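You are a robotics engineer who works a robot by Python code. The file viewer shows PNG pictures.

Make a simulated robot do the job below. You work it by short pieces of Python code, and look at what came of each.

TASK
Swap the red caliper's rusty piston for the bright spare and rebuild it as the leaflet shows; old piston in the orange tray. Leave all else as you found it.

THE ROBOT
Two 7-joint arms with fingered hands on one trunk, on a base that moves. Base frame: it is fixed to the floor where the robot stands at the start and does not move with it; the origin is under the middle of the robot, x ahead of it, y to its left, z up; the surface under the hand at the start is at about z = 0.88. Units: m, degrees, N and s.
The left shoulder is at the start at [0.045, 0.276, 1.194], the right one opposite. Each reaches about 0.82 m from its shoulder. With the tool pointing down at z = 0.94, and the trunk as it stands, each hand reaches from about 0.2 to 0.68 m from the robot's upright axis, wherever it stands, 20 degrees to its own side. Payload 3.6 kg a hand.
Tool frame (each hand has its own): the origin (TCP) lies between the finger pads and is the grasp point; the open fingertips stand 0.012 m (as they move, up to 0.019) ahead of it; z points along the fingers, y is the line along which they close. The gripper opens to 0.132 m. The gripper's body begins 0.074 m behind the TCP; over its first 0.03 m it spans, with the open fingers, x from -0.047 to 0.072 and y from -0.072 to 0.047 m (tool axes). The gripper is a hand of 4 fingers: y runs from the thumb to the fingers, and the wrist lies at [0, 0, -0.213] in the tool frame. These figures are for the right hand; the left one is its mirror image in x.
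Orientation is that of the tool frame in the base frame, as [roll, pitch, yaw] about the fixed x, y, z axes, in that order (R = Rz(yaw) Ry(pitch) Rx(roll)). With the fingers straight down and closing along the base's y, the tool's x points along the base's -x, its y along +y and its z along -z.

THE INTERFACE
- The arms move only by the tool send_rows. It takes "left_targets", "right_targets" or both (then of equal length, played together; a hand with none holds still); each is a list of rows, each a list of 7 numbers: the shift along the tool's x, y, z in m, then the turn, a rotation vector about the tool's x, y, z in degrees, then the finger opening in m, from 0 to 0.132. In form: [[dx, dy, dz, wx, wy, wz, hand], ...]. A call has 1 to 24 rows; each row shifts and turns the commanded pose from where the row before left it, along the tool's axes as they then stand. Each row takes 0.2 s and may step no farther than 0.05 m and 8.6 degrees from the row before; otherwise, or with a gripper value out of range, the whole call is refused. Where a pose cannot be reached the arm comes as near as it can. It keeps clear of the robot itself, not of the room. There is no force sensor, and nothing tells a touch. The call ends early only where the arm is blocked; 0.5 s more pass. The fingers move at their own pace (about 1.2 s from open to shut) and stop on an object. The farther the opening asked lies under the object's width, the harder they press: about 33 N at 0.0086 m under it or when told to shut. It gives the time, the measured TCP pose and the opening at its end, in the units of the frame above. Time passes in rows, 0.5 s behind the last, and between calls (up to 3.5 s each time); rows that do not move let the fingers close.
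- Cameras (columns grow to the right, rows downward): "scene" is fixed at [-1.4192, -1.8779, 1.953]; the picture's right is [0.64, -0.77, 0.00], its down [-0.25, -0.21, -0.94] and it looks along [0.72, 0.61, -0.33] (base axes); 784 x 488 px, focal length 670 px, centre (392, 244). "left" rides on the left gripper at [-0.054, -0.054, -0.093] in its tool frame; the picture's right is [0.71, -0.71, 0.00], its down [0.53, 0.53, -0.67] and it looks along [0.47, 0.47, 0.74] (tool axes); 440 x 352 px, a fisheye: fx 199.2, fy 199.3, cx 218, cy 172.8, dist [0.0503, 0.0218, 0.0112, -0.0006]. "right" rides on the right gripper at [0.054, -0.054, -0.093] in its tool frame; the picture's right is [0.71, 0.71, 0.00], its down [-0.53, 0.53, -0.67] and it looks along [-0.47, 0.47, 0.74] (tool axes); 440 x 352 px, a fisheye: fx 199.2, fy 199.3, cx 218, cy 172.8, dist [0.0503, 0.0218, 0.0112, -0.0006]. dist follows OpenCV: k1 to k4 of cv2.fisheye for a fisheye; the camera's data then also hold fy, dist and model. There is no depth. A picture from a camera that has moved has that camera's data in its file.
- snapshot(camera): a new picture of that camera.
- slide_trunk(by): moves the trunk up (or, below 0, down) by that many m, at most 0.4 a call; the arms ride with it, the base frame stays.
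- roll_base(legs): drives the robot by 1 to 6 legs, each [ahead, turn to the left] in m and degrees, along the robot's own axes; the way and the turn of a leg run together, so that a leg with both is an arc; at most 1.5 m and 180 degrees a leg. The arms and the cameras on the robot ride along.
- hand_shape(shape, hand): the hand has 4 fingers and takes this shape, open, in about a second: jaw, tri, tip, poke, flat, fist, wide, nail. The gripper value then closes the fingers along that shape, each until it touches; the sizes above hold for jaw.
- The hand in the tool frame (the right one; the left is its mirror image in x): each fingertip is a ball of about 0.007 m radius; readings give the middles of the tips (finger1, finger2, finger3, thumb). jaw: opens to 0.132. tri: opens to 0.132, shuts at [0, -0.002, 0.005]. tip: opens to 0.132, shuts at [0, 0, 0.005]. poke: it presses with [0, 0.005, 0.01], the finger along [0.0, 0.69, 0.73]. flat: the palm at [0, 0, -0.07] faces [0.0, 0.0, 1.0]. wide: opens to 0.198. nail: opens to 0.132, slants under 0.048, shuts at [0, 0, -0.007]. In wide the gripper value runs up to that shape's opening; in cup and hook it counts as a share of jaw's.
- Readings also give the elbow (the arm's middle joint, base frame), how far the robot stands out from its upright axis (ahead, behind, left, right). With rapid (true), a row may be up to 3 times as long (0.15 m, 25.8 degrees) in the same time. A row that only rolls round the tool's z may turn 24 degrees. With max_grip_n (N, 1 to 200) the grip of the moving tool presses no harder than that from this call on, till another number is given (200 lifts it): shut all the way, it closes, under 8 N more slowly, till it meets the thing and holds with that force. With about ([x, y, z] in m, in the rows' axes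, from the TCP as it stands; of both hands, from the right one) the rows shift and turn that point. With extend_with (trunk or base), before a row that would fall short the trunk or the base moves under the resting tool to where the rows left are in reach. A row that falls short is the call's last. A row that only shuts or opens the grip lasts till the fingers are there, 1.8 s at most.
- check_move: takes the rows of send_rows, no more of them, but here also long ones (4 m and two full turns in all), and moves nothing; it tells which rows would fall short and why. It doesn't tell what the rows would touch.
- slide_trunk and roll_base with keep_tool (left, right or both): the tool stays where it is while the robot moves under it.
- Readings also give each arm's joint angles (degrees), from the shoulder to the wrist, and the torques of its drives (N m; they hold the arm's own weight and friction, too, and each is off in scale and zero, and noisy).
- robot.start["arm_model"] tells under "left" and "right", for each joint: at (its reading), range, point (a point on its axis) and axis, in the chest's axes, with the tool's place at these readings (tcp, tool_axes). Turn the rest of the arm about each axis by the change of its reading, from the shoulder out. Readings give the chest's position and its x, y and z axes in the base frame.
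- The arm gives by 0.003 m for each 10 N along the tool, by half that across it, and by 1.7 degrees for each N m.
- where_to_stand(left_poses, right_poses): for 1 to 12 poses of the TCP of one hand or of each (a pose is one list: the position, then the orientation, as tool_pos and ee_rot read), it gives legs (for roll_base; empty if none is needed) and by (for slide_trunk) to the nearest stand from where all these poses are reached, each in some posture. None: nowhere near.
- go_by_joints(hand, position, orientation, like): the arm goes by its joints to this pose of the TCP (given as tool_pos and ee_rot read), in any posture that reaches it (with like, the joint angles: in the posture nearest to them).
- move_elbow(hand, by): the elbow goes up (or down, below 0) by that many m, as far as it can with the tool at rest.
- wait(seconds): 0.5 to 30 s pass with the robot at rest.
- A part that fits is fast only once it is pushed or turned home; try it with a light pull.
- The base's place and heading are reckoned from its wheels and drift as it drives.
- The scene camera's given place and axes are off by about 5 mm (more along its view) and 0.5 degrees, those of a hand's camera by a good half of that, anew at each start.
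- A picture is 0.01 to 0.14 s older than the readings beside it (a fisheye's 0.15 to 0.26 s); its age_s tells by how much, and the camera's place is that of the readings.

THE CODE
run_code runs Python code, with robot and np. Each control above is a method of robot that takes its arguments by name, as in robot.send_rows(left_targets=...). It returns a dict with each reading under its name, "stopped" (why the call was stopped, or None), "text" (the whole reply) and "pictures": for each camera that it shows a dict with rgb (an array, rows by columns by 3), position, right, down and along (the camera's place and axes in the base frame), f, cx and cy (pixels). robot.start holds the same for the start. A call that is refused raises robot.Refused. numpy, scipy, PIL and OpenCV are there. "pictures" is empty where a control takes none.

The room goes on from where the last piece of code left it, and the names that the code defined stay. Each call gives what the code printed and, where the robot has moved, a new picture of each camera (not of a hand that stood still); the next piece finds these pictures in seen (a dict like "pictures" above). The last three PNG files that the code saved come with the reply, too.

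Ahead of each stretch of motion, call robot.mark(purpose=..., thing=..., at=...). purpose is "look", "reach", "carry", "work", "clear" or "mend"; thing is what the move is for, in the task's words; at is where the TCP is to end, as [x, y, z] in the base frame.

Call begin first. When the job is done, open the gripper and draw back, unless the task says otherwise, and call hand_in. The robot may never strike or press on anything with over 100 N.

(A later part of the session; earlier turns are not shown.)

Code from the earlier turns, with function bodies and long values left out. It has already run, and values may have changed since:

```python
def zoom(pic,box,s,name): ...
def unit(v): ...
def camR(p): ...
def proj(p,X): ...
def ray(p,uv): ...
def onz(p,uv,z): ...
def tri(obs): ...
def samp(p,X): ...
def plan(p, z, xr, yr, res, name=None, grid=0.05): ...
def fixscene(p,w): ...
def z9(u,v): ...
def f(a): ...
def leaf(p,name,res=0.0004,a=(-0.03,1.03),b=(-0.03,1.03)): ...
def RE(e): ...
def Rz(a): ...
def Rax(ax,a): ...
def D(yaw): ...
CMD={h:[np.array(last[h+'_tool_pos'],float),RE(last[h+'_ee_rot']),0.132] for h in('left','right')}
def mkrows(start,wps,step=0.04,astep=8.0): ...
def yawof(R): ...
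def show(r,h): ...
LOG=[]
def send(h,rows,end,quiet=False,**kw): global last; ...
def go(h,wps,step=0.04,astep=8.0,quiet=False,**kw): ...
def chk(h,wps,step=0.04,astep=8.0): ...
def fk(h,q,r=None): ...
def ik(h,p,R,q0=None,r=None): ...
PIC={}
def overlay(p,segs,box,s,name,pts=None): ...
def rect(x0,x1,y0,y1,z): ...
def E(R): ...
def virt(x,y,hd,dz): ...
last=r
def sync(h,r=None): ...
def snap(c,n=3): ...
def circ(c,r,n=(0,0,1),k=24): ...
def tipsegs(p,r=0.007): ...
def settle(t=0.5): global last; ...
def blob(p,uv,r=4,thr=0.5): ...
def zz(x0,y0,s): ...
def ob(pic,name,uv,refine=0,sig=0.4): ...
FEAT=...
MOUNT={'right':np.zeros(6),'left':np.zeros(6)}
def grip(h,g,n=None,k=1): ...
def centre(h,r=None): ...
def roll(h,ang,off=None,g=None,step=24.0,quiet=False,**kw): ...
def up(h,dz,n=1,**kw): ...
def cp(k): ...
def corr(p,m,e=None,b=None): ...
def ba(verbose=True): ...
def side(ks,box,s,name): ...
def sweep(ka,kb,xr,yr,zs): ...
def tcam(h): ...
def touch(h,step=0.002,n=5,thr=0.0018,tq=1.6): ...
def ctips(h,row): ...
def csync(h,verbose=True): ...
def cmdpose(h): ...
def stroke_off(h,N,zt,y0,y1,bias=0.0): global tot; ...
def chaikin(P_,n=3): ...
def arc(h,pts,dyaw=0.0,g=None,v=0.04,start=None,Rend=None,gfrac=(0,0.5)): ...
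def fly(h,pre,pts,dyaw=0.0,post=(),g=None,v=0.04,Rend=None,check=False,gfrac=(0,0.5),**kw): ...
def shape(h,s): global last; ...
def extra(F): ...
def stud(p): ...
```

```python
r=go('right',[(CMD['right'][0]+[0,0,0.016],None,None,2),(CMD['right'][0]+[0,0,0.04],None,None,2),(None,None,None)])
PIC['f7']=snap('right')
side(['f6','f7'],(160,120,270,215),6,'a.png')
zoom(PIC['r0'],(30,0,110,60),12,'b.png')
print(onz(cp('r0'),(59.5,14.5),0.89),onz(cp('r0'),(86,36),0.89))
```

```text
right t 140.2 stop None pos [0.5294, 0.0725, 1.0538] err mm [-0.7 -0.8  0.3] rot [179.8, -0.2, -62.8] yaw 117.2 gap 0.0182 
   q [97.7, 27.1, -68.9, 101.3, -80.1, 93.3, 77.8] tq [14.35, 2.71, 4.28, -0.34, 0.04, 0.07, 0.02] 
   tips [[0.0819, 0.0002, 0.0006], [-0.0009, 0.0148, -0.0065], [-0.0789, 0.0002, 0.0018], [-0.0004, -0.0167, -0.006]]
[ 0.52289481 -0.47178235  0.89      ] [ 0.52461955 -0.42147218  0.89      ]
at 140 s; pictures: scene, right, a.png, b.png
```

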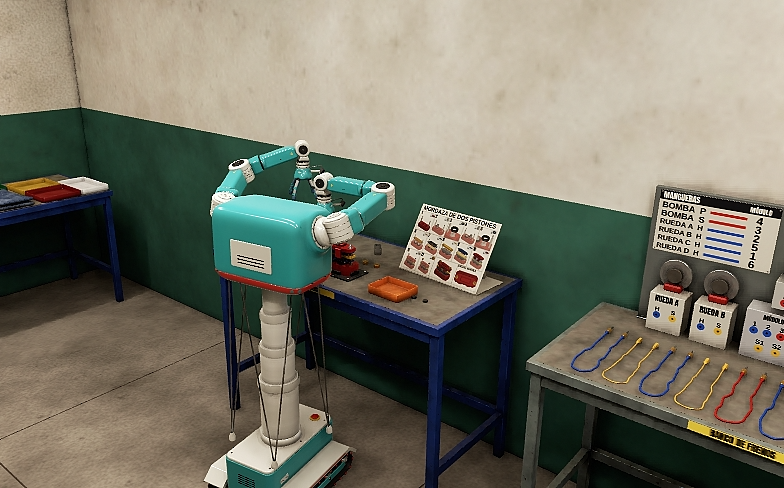

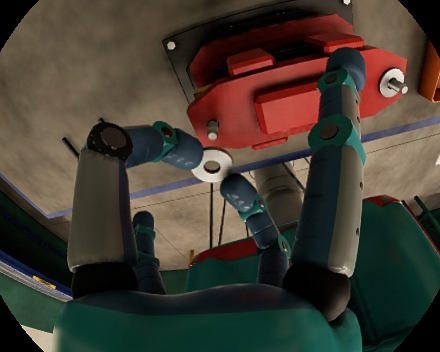

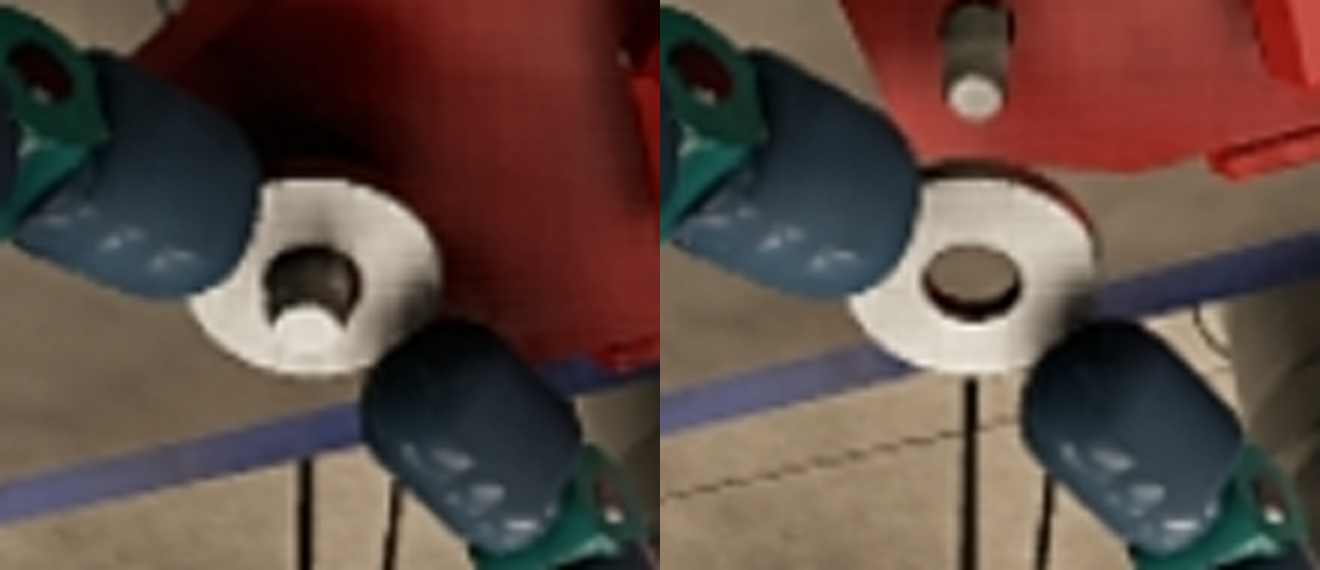

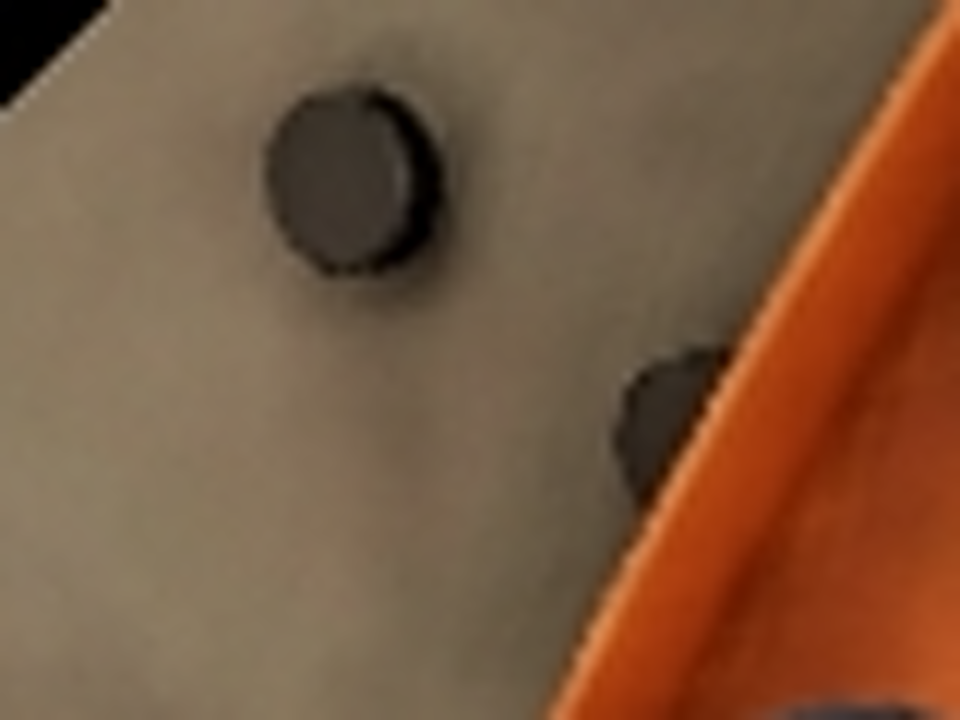

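```python
W1=np.array([0.685,0.115])
robot.mark(purpose='carry',thing='left washer',at=[0.685,0.115,0.884])
r=fly('right',[],[[0.60,0.095,1.065],[0.685,0.115,1.03],[0.685,0.115,0.905]],0,post=[([0.685,0.115,0.895],None,None),([0.685,0.115,0.889],None,None),(None,None,None)],v=0.035)
PIC['f8']=snap('right')
side(['f7','f8'],(160,120,270,215),6,'a.png')
```

```text
right t 143.1 stop None pos [0.6859, 0.1157, 0.8904] err mm [0.9 0.7 1.4] rot [179.9, 0.0, -62.8] yaw 117.2 gap 0.0182 
   q [86.4, 9.3, -79.9, 52.1, -91.7, 80.8, 42.3] tq [16.35, 2.46, 2.69, 0.65, -0.01, -0.01, -0.04] 
   tips [[0.0819, 0.0002, 0.0006], [-0.0009, 0.0148, -0.0065], [-0.0789, 0.0002, 0.0018], [-0.0004, -0.0167, -0.006]]
at 143 s; pictures: scene, right, a.png
```

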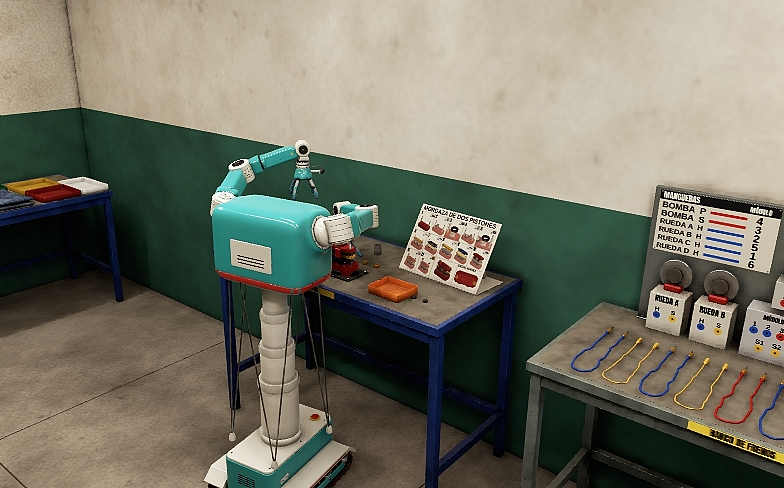

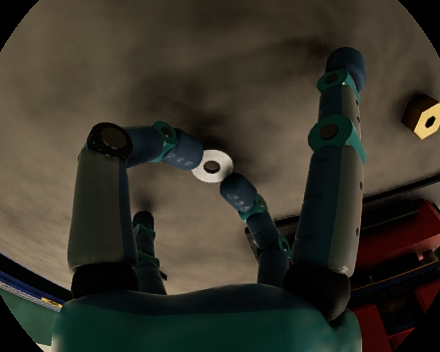

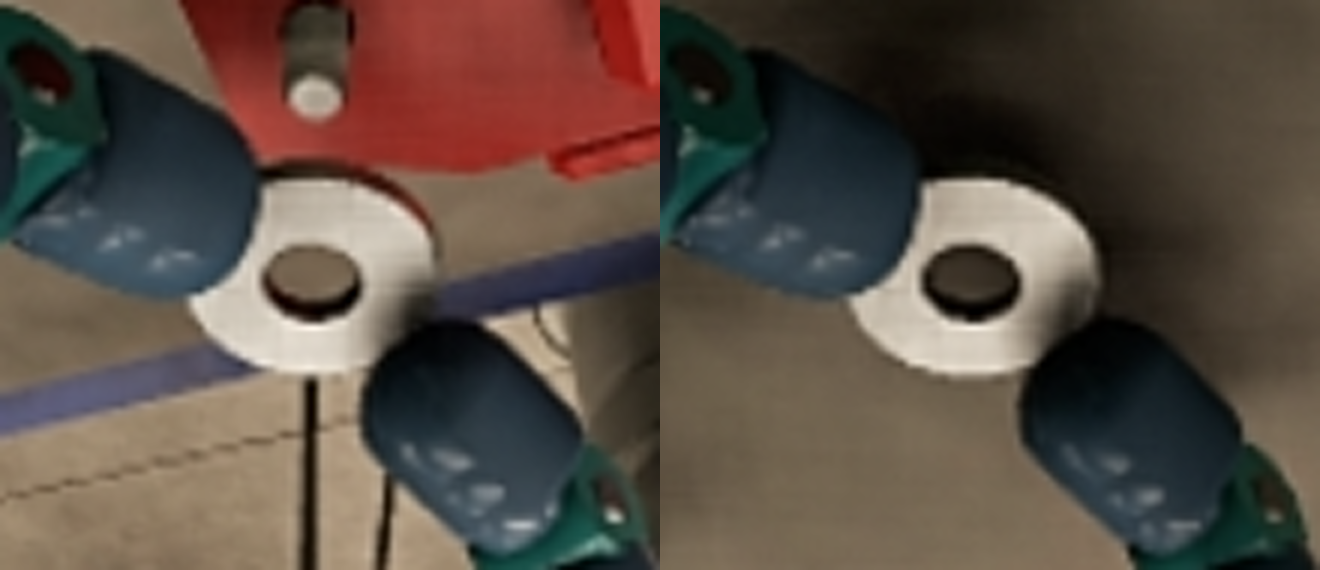

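```python
print(last['right_elbow'])
for i in range(2):
    t=touch('right',0.003,1,thr=0.002,tq=2); print(last['right_fingertips'])
    if t: break
```

```text
[0.5582, -0.1417, 1.1521]
cmd 0.8860 [0.6857, 0.1159, 0.8885] de 1.1 dtq [-0.7 -0.3  0.5 -0.5 -0.1 -0.1  0. ]
[[0.0819, 0.0002, 0.0006], [-0.0009, 0.0148, -0.0065], [-0.0789, 0.0002, 0.0018], [-0.0004, -0.0167, -0.006]]
cmd 0.8830 [0.6851, 0.1158, 0.8869] de 1.4 dtq [-1.9 -0.6 -1.3 -0.  -0.1 -0.  -0.1]
[[0.0829, -0.0004, 0.0006], [-0.0009, 0.0148, -0.0065], [-0.0801, 0.0003, 0.002], [-0.0004, -0.0167, -0.006]]
at 144 s; pictures: scene, right
```

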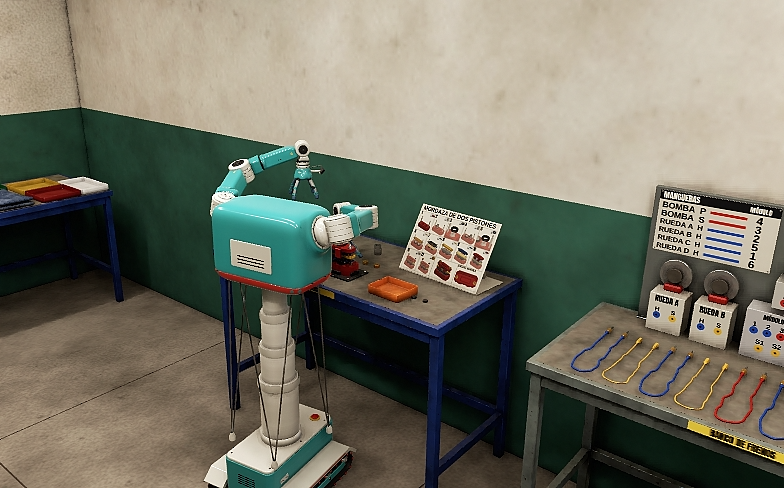

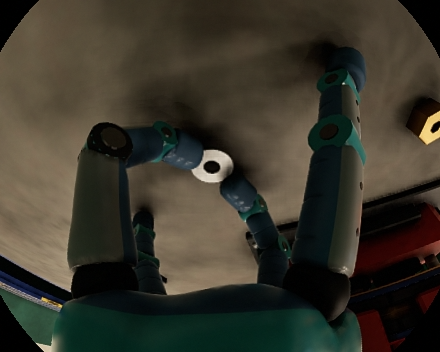

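```python
robot.mark(purpose='clear',thing='left washer',at=[0.685,0.115,0.92])
r=grip('right',0.036,None,2)
r=go('right',[(CMD['right'][0]+[0,0,0.035],None,None,2),(None,None,None)])
PIC['f9']=snap('right'); zoom(PIC['f9'],(150,80,290,220),6,'a.png')
```

```text
right t 145.7 stop None pos [0.6868, 0.115, 0.8838] err mm [1.8 0.  0.8] rot [179.9, 0.0, -62.8] yaw 117.2 gap 0.0359 
   q [85.9, 8.8, -80.1, 51.4, -91.9, 80.3, 41.9] tq [16.8, 2.28, 3.26, 0.52, -0.04, 0.03, -0.03] 
   tips [[0.096, -0.0002, -0.0087], [-0.0002, 0.0251, -0.0069], [-0.0959, 0.001, -0.0095], [0.0001, -0.0254, -0.0058]]
right t 146.8 stop None pos [0.6856, 0.1146, 0.92] err mm [ 0.6 -0.4  2. ] rot [179.9, -0.1, -62.8] yaw 117.2 gap 0.036 
   q [88.8, 11.0, -78.6, 54.4, -90.3, 83.2, 43.3] tq [16.49, 2.3, 2.87, 0.56, -0.05, -0.13, -0.04] 
   tips [[0.0956, -0.0005, -0.0096], [-0.0002, 0.0251, -0.0069], [-0.0959, 0.001, -0.0095], [0.0001, -0.0254, -0.0058]]
at 147 s; pictures: scene, right, a.png
```

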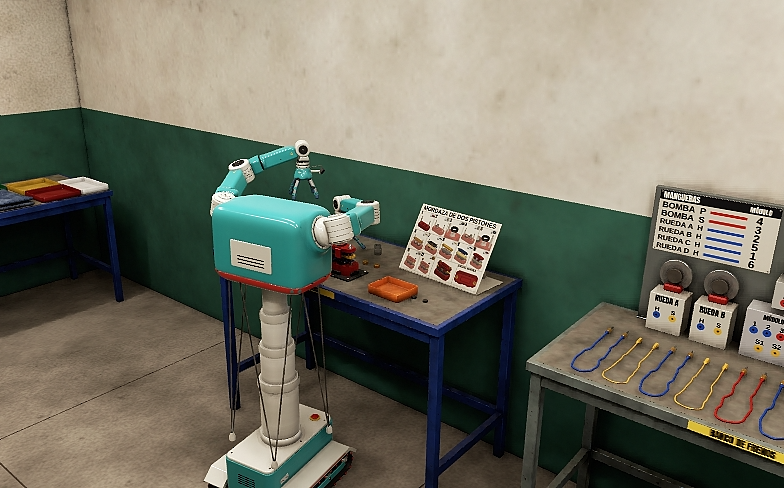

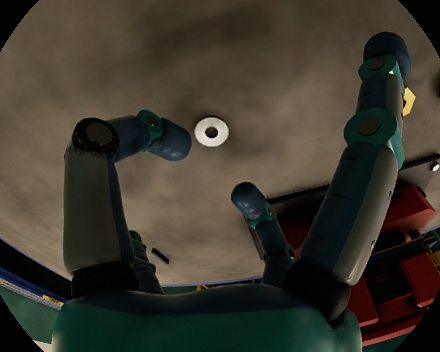

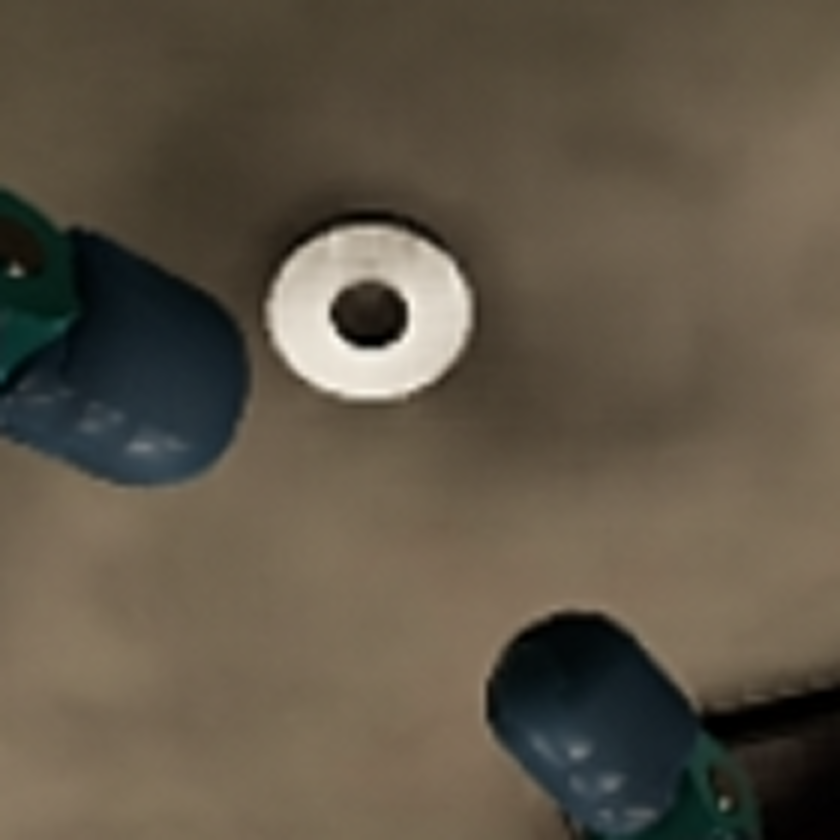

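```python
def cpn(p): return corr(p,MOUNT[p['hand']])
WASH1=onz(cpn(PIC['f9']),zz(150,80,6)(370,312),0.884); print(WASH1)
robot.mark(purpose='reach',thing='right washer',at=[0.531,-0.072,1.006])
r=fly('right',[],[[0.68,0.10,1.06],[0.531,-0.0722,1.075],[0.531,-0.0722,1.03]],0,post=[([0.531,-0.0722,1.012],None,None,2),(None,None,None,2)])
PIC['g0']=p=snap('right'); zoom(p,(150,100,290,230),7,'a.png')
```

```text
[0.68648864 0.1165096  0.884     ]
right t 150.2 stop None pos [0.5303, -0.0737, 1.0131] err mm [-0.7 -1.5  1.1] rot [179.9, 0.0, -62.8] yaw 117.2 gap 0.036 
   q [86.2, 52.5, -69.4, 127.0, -83.2, 89.4, 75.3] tq [12.92, 2.35, 4.28, -0.2, 0.02, 0.03, -0.11] 
   tips [[0.0956, -0.0005, -0.0096], [-0.0002, 0.0251, -0.0069], [-0.0959, 0.001, -0.0095], [0.0001, -0.0254, -0.0058]]
at 150 s; pictures: scene, right, a.png
```

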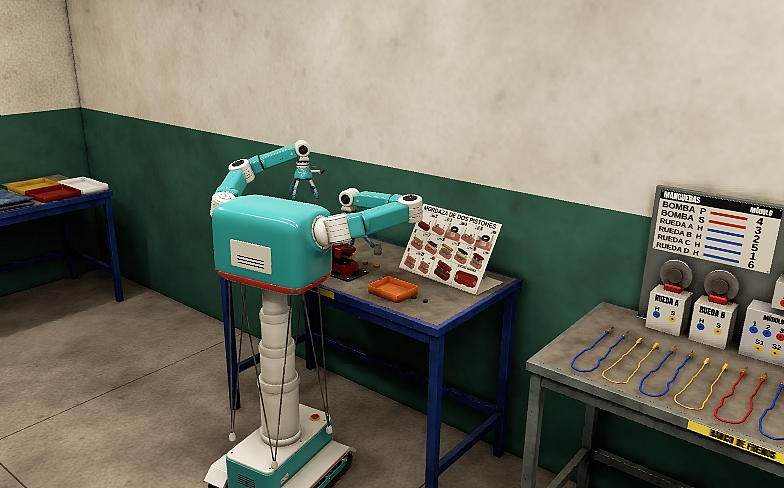

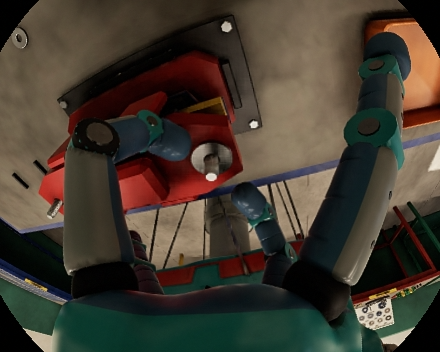

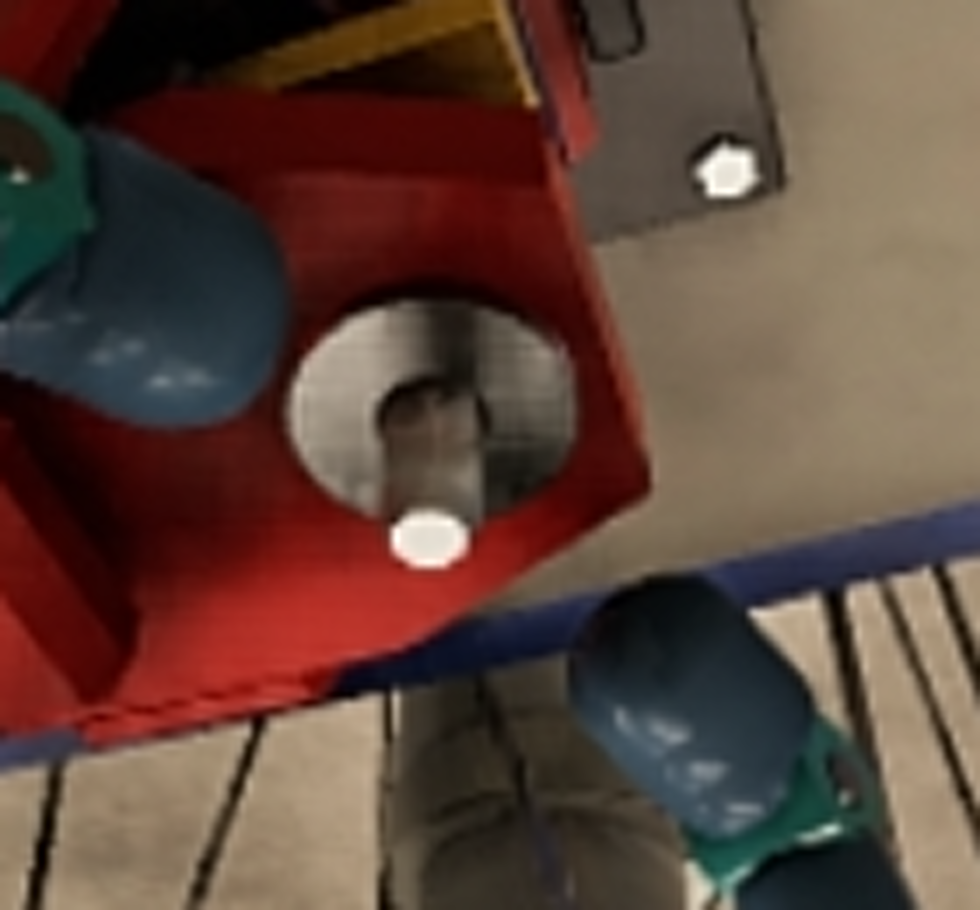

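```python
z=zz(150,100,7)
ob('g0','sR',(211,176.5),7,0.3); ob('g0','wR',z(433,412),0,0.4); ob('g0','bFR',z(727,170),4); ob('g0','bBR',(227,26),5); ob('g0','bBL',(63,104),4,0.6)
ob('f2','sL',(212,182),7,0.3); ob('f2','wL',z(440,447),0,0.4); ob('f2','bBL',(162,50),5)
ob('f7','bBL',(171,45),5); ob('f7','sL',zz(160,120,6)(316,97),0,0.4)
ba()
def truetool(k):
    p=PIC[k]; C=cp(k); tc=tcam(p['hand']); R=camR(C).T@camR(tc); return C['position']-R@tc['position'],R
tp,tR=truetool('g0'); print(tp.round(4),CMD['right'][0],PIC['g0']['tp'],(tR.T@(FEAT['wR']-tp)).round(4))
```

```text
right [ 2.3 -0.1  6.9] [ 0.02 -0.28 -0.23] sd [0.3 0.4 0.6] [0.1  0.11 0.11]
left [ 2.   1.6 -0.7] [ 0.05 -0.12 -0.14] sd [1.5 1.4 1.4] [0.18 0.19 0.2 ]
base [ 0.0014 -0.      0.0038  0.0002] cost 48.5 n 81
bBL [0.5895 0.1052 0.8943] [0.5 0.5 1. ]
bBR [ 0.5905 -0.1041  0.8941] [0.4 0.4 1. ]
bFL [0.4801 0.1049 0.8942] [0.5 0.6 1. ]
bFR [ 0.4812 -0.1044  0.8942] [0.4 0.4 1. ]
bossB [ 0.5426 -0.0354  1.0208] [0.4 0.4 0.7]
bossF [ 0.5189 -0.0355  1.0207] [0.4 0.4 0.7]
bossLB [0.5421 0.0367 1.0208] [0.4 0.4 0.7]
bossLF [0.5181 0.036  1.0208] [0.4 0.4 0.8]
brLB [0.5464 0.0864 1.0071] [0.5 0.8 1.3]
brLF [0.514  0.0867 1.0071] [0.6 0.8 1.3]
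nL [0.53   0.0727 1.0228] [0.4 0.6 0.8]
nR [ 0.5308 -0.0727  1.0229] [0.3 0.5 0.8]
sL [0.5302 0.0728 1.0234] [0.4 0.4 0.7]
sR [ 0.5309 -0.0722  1.0235] [0.3 0.3 0.6]
spare [0.8089 0.0134 0.9282] [5.8 3.8 4.7]
wL [0.5301 0.0728 1.0085] [0.4 0.4 0.8]
wR [ 0.5311 -0.0724  1.0085] [0.4 0.3 0.8]
big res []
[ 0.5296 -0.0727  1.0116] [ 0.531  -0.0722  1.012 ] [ 0.5303 -0.0737  1.0131] [ 0.0003 -0.0015  0.0031]
at 150 s; pictures: none, as the robot has not moved
```

```python
r=go('right',[([0.5321,-0.072,1.008],None,None),([0.5321,-0.072,1.0048],None,None),(None,None,None)])
robot.mark(purpose='carry',thing='right washer',at=[0.68,0.055,0.885])
r=grip('right',0.0,5)
PIC['g1']=snap('right')
r=go('right',[(CMD['right'][0]+[0,0,0.009],None,None,2),(None,None,None)])
PIC['g2']=snap('right')
side(['g1','g2'],(160,120,270,215),6,'a.png')
```

```text
right t 151.1 stop None pos [0.5324, -0.0721, 1.0054] err mm [ 0.3 -0.1  0.6] rot [179.9, 0.0, -62.8] yaw 117.2 gap 0.036 
   q [85.5, 52.1, -70.1, 126.7, -84.4, 89.0, 75.2] tq [11.95, 2.84, 3.7, 0.34, -0.12, -0.07, -0.06] 
   tips [[0.0956, -0.0005, -0.0096], [-0.0002, 0.0251, -0.0069], [-0.0959, 0.001, -0.0095], [0.0001, -0.0254, -0.0058]]
right t 152.6 stop None pos [0.532, -0.0712, 1.0054] err mm [-0.1  0.8  0.6] rot [179.9, 0.0, -62.8] yaw 117.2 gap 0.0189 
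   q [85.5, 52.1, -70.0, 126.8, -84.3, 89.0, 75.3] tq [12.29, 2.08, 3.8, -0.49, -0.01, -0.06, -0.12] 
   tips [[0.0912, 0.0002, -0.0059], [-0.0001, 0.0147, -0.007], [-0.0912, 0.0, -0.0047], [0.0002, -0.0174, -0.0068]]
right t 153.5 stop None pos [0.5309, -0.0728, 1.015] err mm [-1.2 -0.8  1.2] rot [179.9, 0.0, -62.8] yaw 117.2 gap 0.0181 
   q [86.4, 52.5, -69.1, 126.7, -82.8, 89.7, 75.2] tq [12.63, 2.22, 3.89, -0.64, 0.13, 0.02, -0.12] 
   tips [[0.0799, 0.0004, 0.0018], [-0.0002, 0.0157, -0.0064], [-0.08, -0.0005, -0.0001], [0.0002, -0.0174, -0.0068]]
at 154 s; pictures: scene, right, a.png
```

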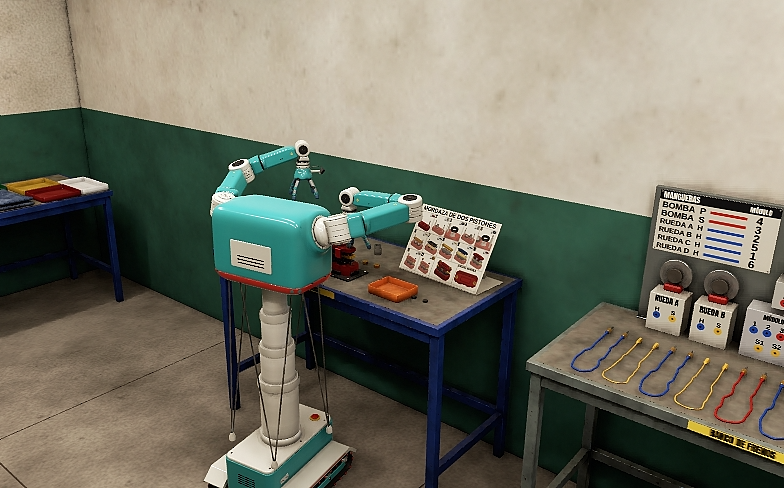

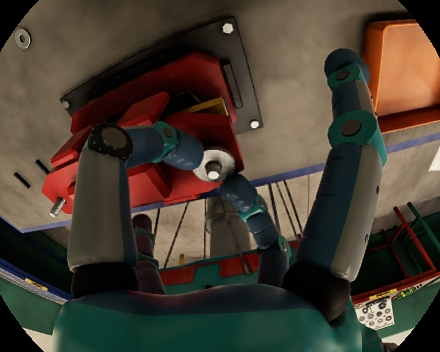

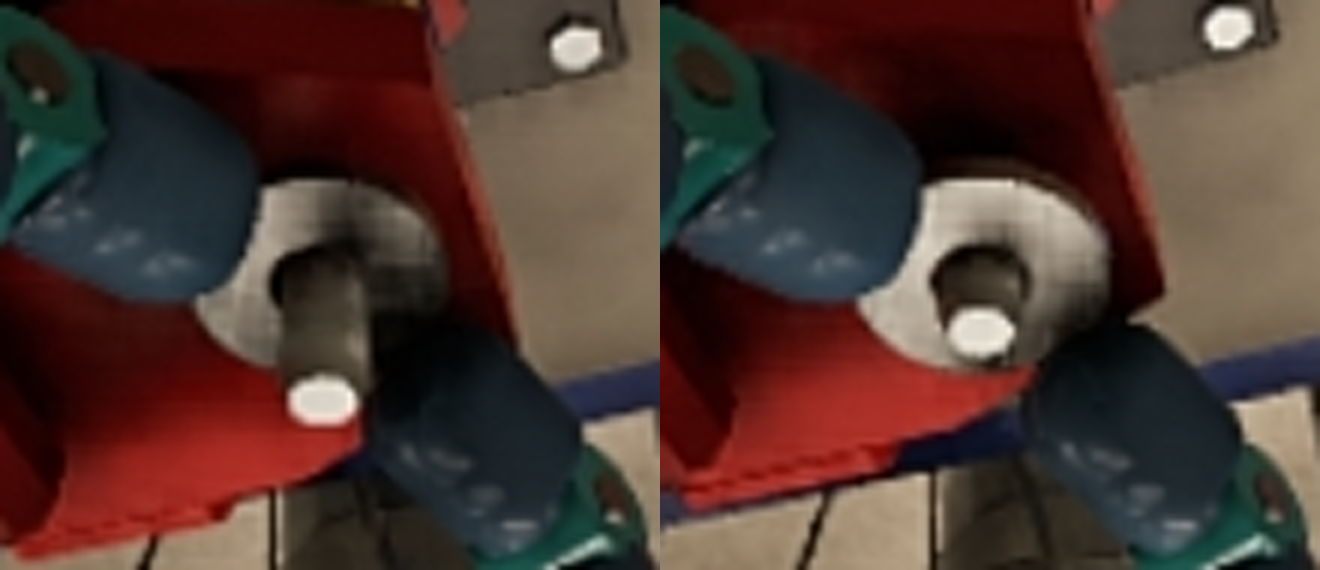

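```python
c0=CMD['right'][0]
r=fly('right',[(c0+[0,0,0.016],None,None,2)],[[0.532,-0.072,1.07],[0.60,-0.01,1.075],[0.68,0.055,1.03],[0.68,0.055,0.905]],0,post=[([0.68,0.055,0.892],None,None,2),([0.68,0.055,0.885],None,None,2)],v=0.035)
PIC['g3']=snap('right')
ok=last['right_finger_gap']>0.012
if ok:
    robot.mark(purpose='clear',thing='right washer',at=[0.68,0.055,0.92])
    r=grip('right',0.036,None,2)
    r=go('right',[(CMD['right'][0]+[0,0,0.035],None,None,2),(None,None,None)])
PIC['g4']=snap('right'); side(['g3','g4'],(150,80,290,220),5,'a.png')
```

```text
right t 157.6 stop None pos [0.6803, 0.0549, 0.887] err mm [ 0.3 -0.1  2. ] rot [179.9, -0.1, -62.8] yaw 117.2 gap 0.018 
   q [82.5, 22.1, -79.5, 70.8, -94.2, 80.7, 47.7] tq [15.4, 1.67, 3.24, 0.86, -0.01, 0.08, 0.01] 
   tips [[0.0785, -0.0004, 0.0015], [0.0, 0.0146, -0.0068], [-0.0796, -0.0002, 0.0014], [0.0002, -0.0174, -0.0068]]
right t 159.2 stop None pos [0.6803, 0.0555, 0.8872] err mm [0.3 0.5 2.2] rot [179.9, 0.0, -62.8] yaw 117.2 gap 0.0355 
   q [82.4, 22.1, -79.5, 70.8, -94.2, 80.7, 47.7] tq [16.37, 3.01, 3.82, 0.24, 0.0, 0.01, -0.09] 
   tips [[0.0964, -0.0002, -0.0091], [-0.0011, 0.0235, -0.0066], [-0.0954, -0.0005, -0.0092], [0.0002, -0.0242, -0.0069]]
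right t 160.0 stop None pos [0.68, 0.0541, 0.921] err mm [ 0.  -0.9  1. ] rot [179.9, -0.1, -62.8] yaw 117.2 gap 0.0355 
   q [85.2, 23.8, -77.7, 72.8, -92.1, 83.6, 48.4] tq [15.95, 2.66, 4.13, 0.53, 0.08, 0.02, -0.08] 
   tips [[0.0964, -0.0002, -0.0091], [-0.0011, 0.0235, -0.0066], [-0.0954, -0.0005, -0.0092], [0.0002, -0.0242, -0.0069]]
at 160 s; pictures: scene, right, a.png
```

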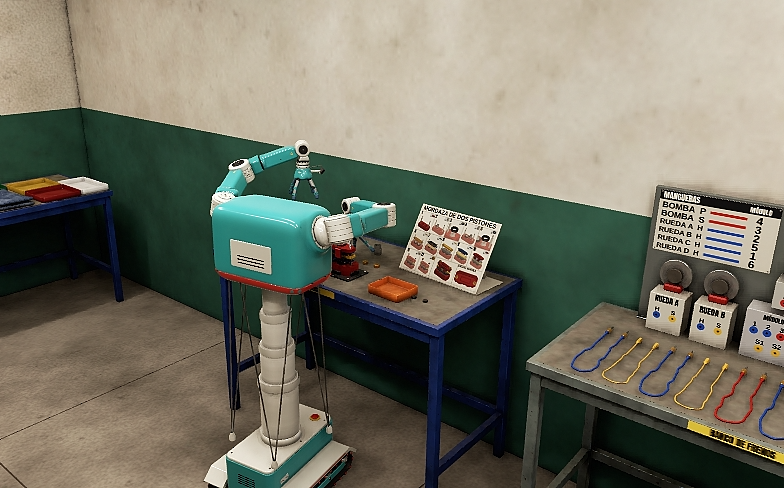

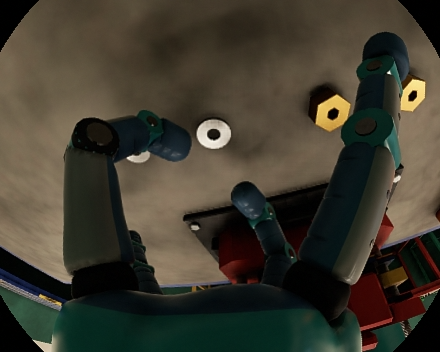

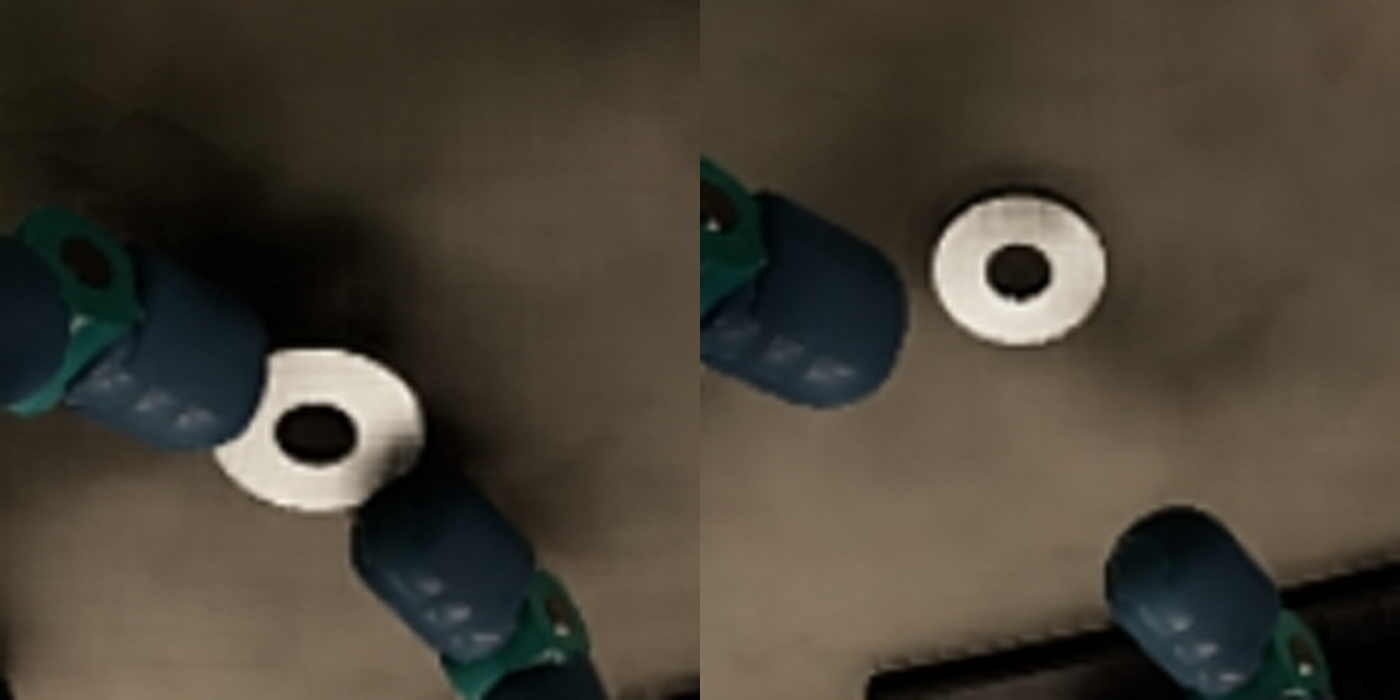

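```python
WASH2=onz(cpn(PIC['g4']),(213.3,133.6),0.884); print(WASH2)
def path(h,pre,pts,dyaw=0.0,post=(),g=None,v=0.04,Rend=None,gfrac=(0,0.5)):
    st=mkrows(CMD[h],pre)[1] if pre else CMD[h]
    return mkrows(CMD[h],list(pre)+arc(h,pts,dyaw,g,v,st,Rend,gfrac)+list(post),0.049,8.55)
def send2(L,Rr,check=False,**kw):
    global last
    (lr,le),(rr,re)=L,Rr; n=max(len(lr),len(rr))
    lr=lr+[[0,0,0,0,0,0,lr[-1][6]]]*(n-len(lr)); rr=rr+[[0,0,0,0,0,0,rr[-1][6]]]*(n-len(rr))
    if check: print(n,robot.check_move(left_targets=lr[:24],right_targets=rr[:24])['text']); return
    for i in range(0,n,24):
        r=robot.send_rows(left_targets=lr[i:i+24],right_targets=rr[i:i+24],**kw); last=r; LOG.append(r)
        if r['stopped']: print('STOPPED',r['text']); csync('left'); csync('right'); return r
    CMD['left']=le; CMD['right']=re; show(r,'left'); show(r,'right'); return r
csync('left'); csync('right')
CC=np.array([0.5306,0.0003])
Lp=path('left',[],[[0.57,0.12,1.13],[0.5306,0.0003,1.11],[0.5306,0.0003,1.065]],-55,g=0.07,Rend=D(-45),post=[(None,None,None,3)],gfrac=(0,0.3))
Rp=path('right',[],[[0.69,0.04,1.0],[0.745,-0.05,1.035]],8,Rend=D(125))
send2(Lp,Rp,check=True)
```

```text
[0.67743214 0.05510219 0.884     ]
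left cmd [0.648 0.326 1.145] was off by [0. 0. 0.] [0. 0. 0.] meas-cmd [ 1.7  0.2 -1.9]
right cmd [0.6795 0.0554 0.921 ] was off by [-0.5  0.4  1. ] [-0.01  0.    0.06] meas-cmd [ 0.5 -1.3  0. ]
16 every row is in reach
left fingertips at the last pose, as now bent (base frame): [[0.582, -0.051, 1.06], [0.582, 0.052, 1.06], [0.479, 0.052, 1.06], [0.479, -0.051, 1.06]]
right fingertips at the last pose, as now bent (base frame): [[0.8, -0.129, 1.044], [0.726, -0.064, 1.042], [0.69, 0.029, 1.044], [0.766, -0.036, 1.042]]
at 160 s; pictures: scene
```

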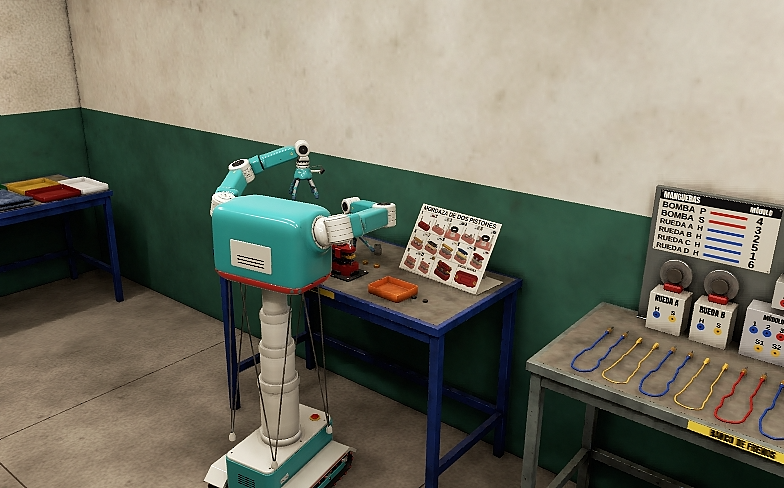

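```python
robot.mark(purpose='reach',thing='bridge',at=[0.5306,0.0003,1.02])
r=send2(Lp,Rp,max_grip_n=200)
shape('right','jaw')
PIC['h0']=p=snap('left'); PIC['h0r']=snap('right')
overlay(p,tipsegs(p),(100,0,340,290),4,'a.png'); zoom(PIC['h0r'],(120,130,320,300),5,'b.png')
```

```text
left t 164.1 stop None pos [0.5322, 0.0012, 1.0644] err mm [ 1.6  0.9 -0.6] rot [-179.9, 0.0, 134.9] yaw -45.1 gap 0.0693 
   q [103.1, 16.0, -69.0, 89.7, -78.9, 93.3, -49.9] tq [11.87, 3.93, 5.07, -2.63, -0.09, 0.4, -0.03] 
   tips [[-0.0404, -0.0002, 0.0043], [-0.0008, 0.0416, 0.0052], [0.0411, -0.0002, 0.0049], [0.0, -0.042, 0.0045]]
right t 164.1 stop None pos [0.7441, -0.0504, 1.0348] err mm [-0.9 -0.4 -0.2] rot [-180.0, 0.1, -55.2] yaw 124.8 gap 0.0355 
   q [90.8, 39.9, -71.8, 72.2, -84.6, 93.8, 26.4] tq [16.41, 2.97, 3.99, 0.47, 0.0, 0.01, -0.09] 
   tips [[0.0964, -0.0002, -0.0091], [-0.0011, 0.0235, -0.0066], [-0.0954, -0.0005, -0.0092], [0.0002, -0.0242, -0.0069]]
right t 165.0 stop None pos [0.7441, -0.0504, 1.0348] err mm [-0.9 -0.4 -0.2] rot [-180.0, 0.1, -55.2] yaw 124.8 gap 0.1304 
   q [90.8, 39.9, -71.8, 72.2, -84.6, 93.8, 26.4] tq [16.87, 3.18, 3.96, 0.27, -0.01, 0.01, -0.09] 
   tips [[0.0737, 0.0001, 0.0047], [0.0003, 0.0701, 0.0059], [-0.0724, -0.0004, 0.0047], [-0.0001, -0.0707, 0.0066]]
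at 165 s; pictures: scene, right, left, a.png, b.png
```

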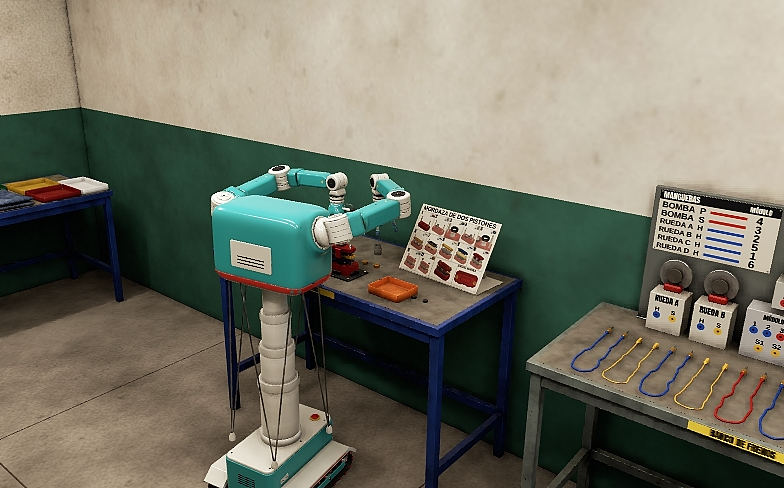

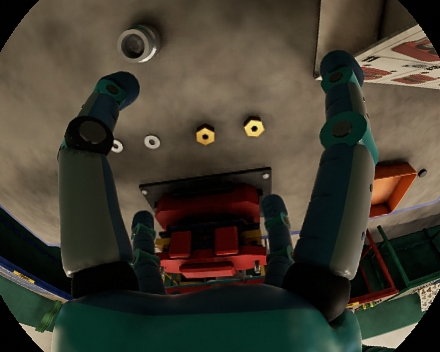

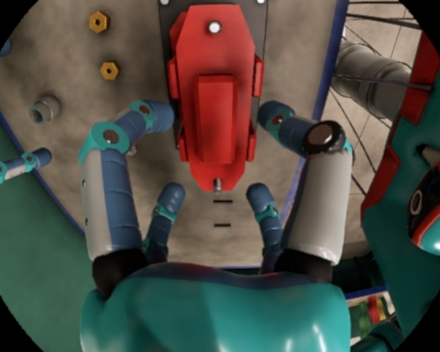

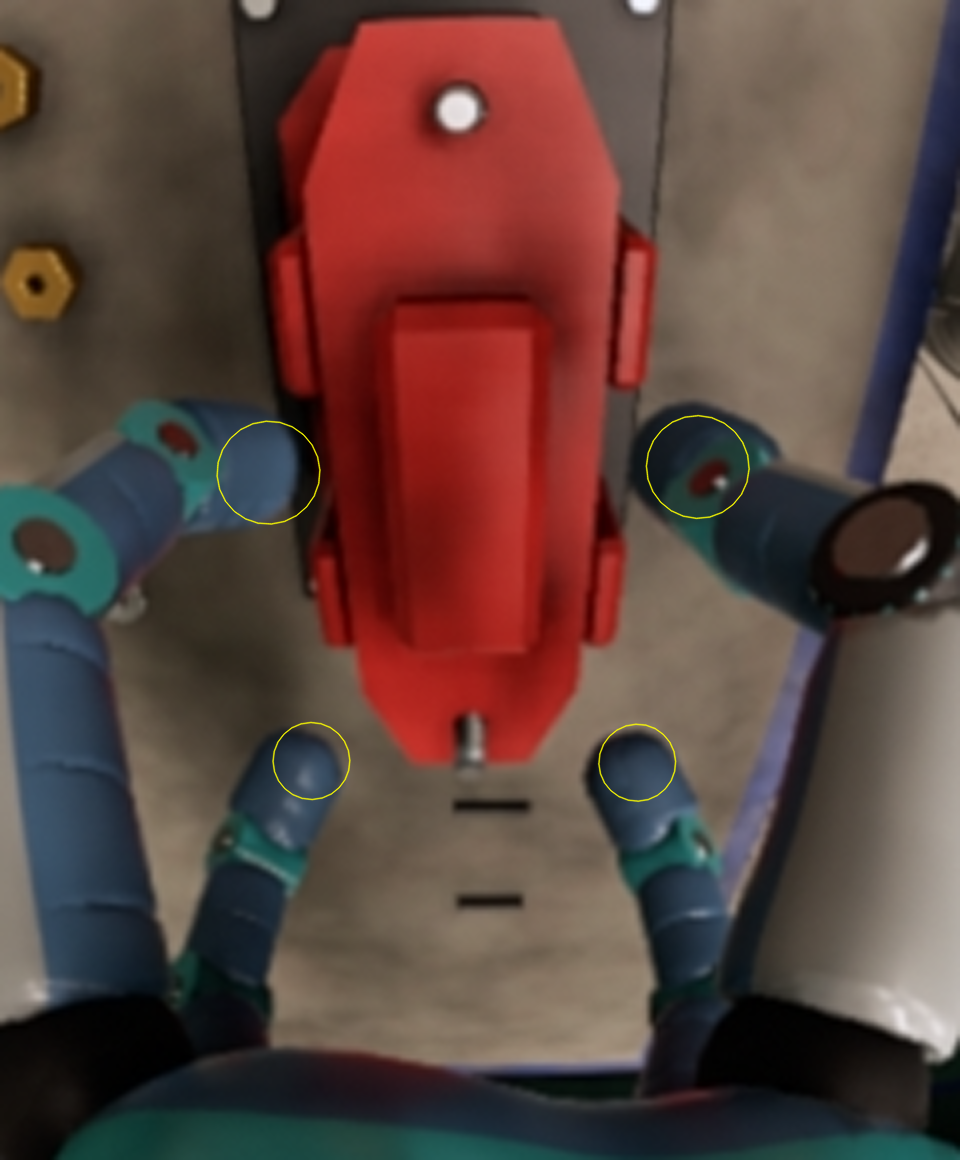

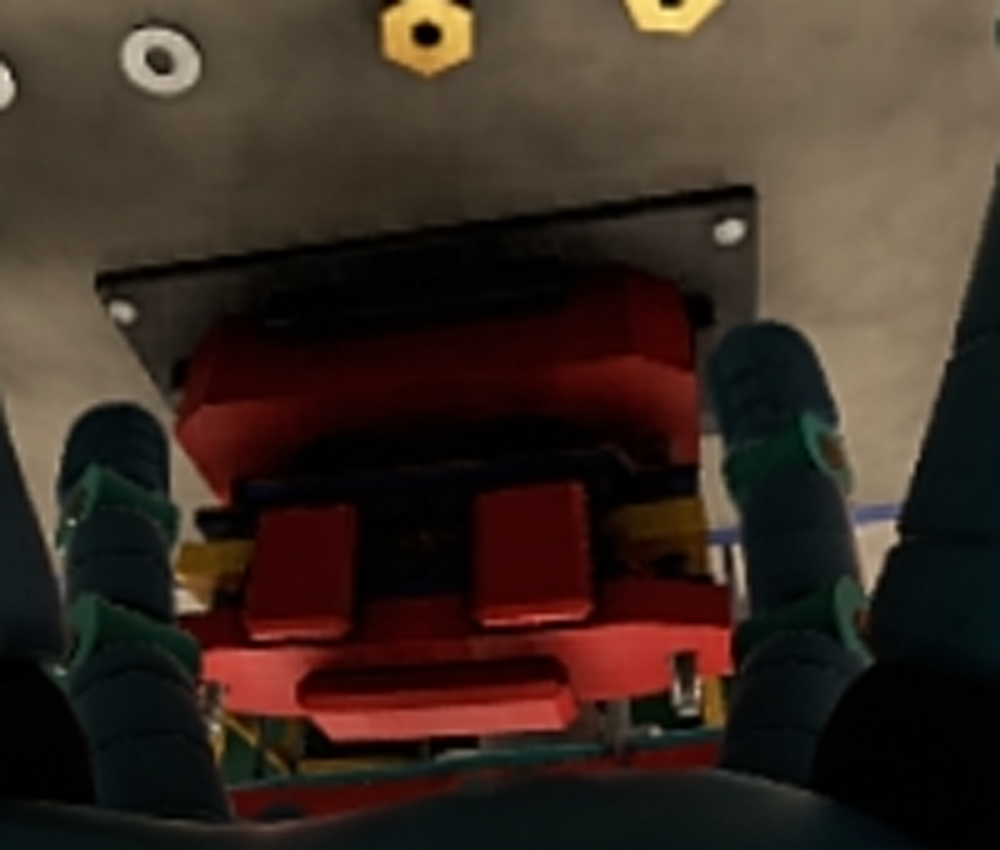

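```python
PIC['h0']=snap('left'); PIC['h0r']=snap('right')
zoom(PIC['h0'],(20,0,140,135),7,'a.png'); zoom(PIC['h0r'],(100,15,280,165),6,'b.png')
```

```text
at 165 s; pictures: a.png, b.png
```

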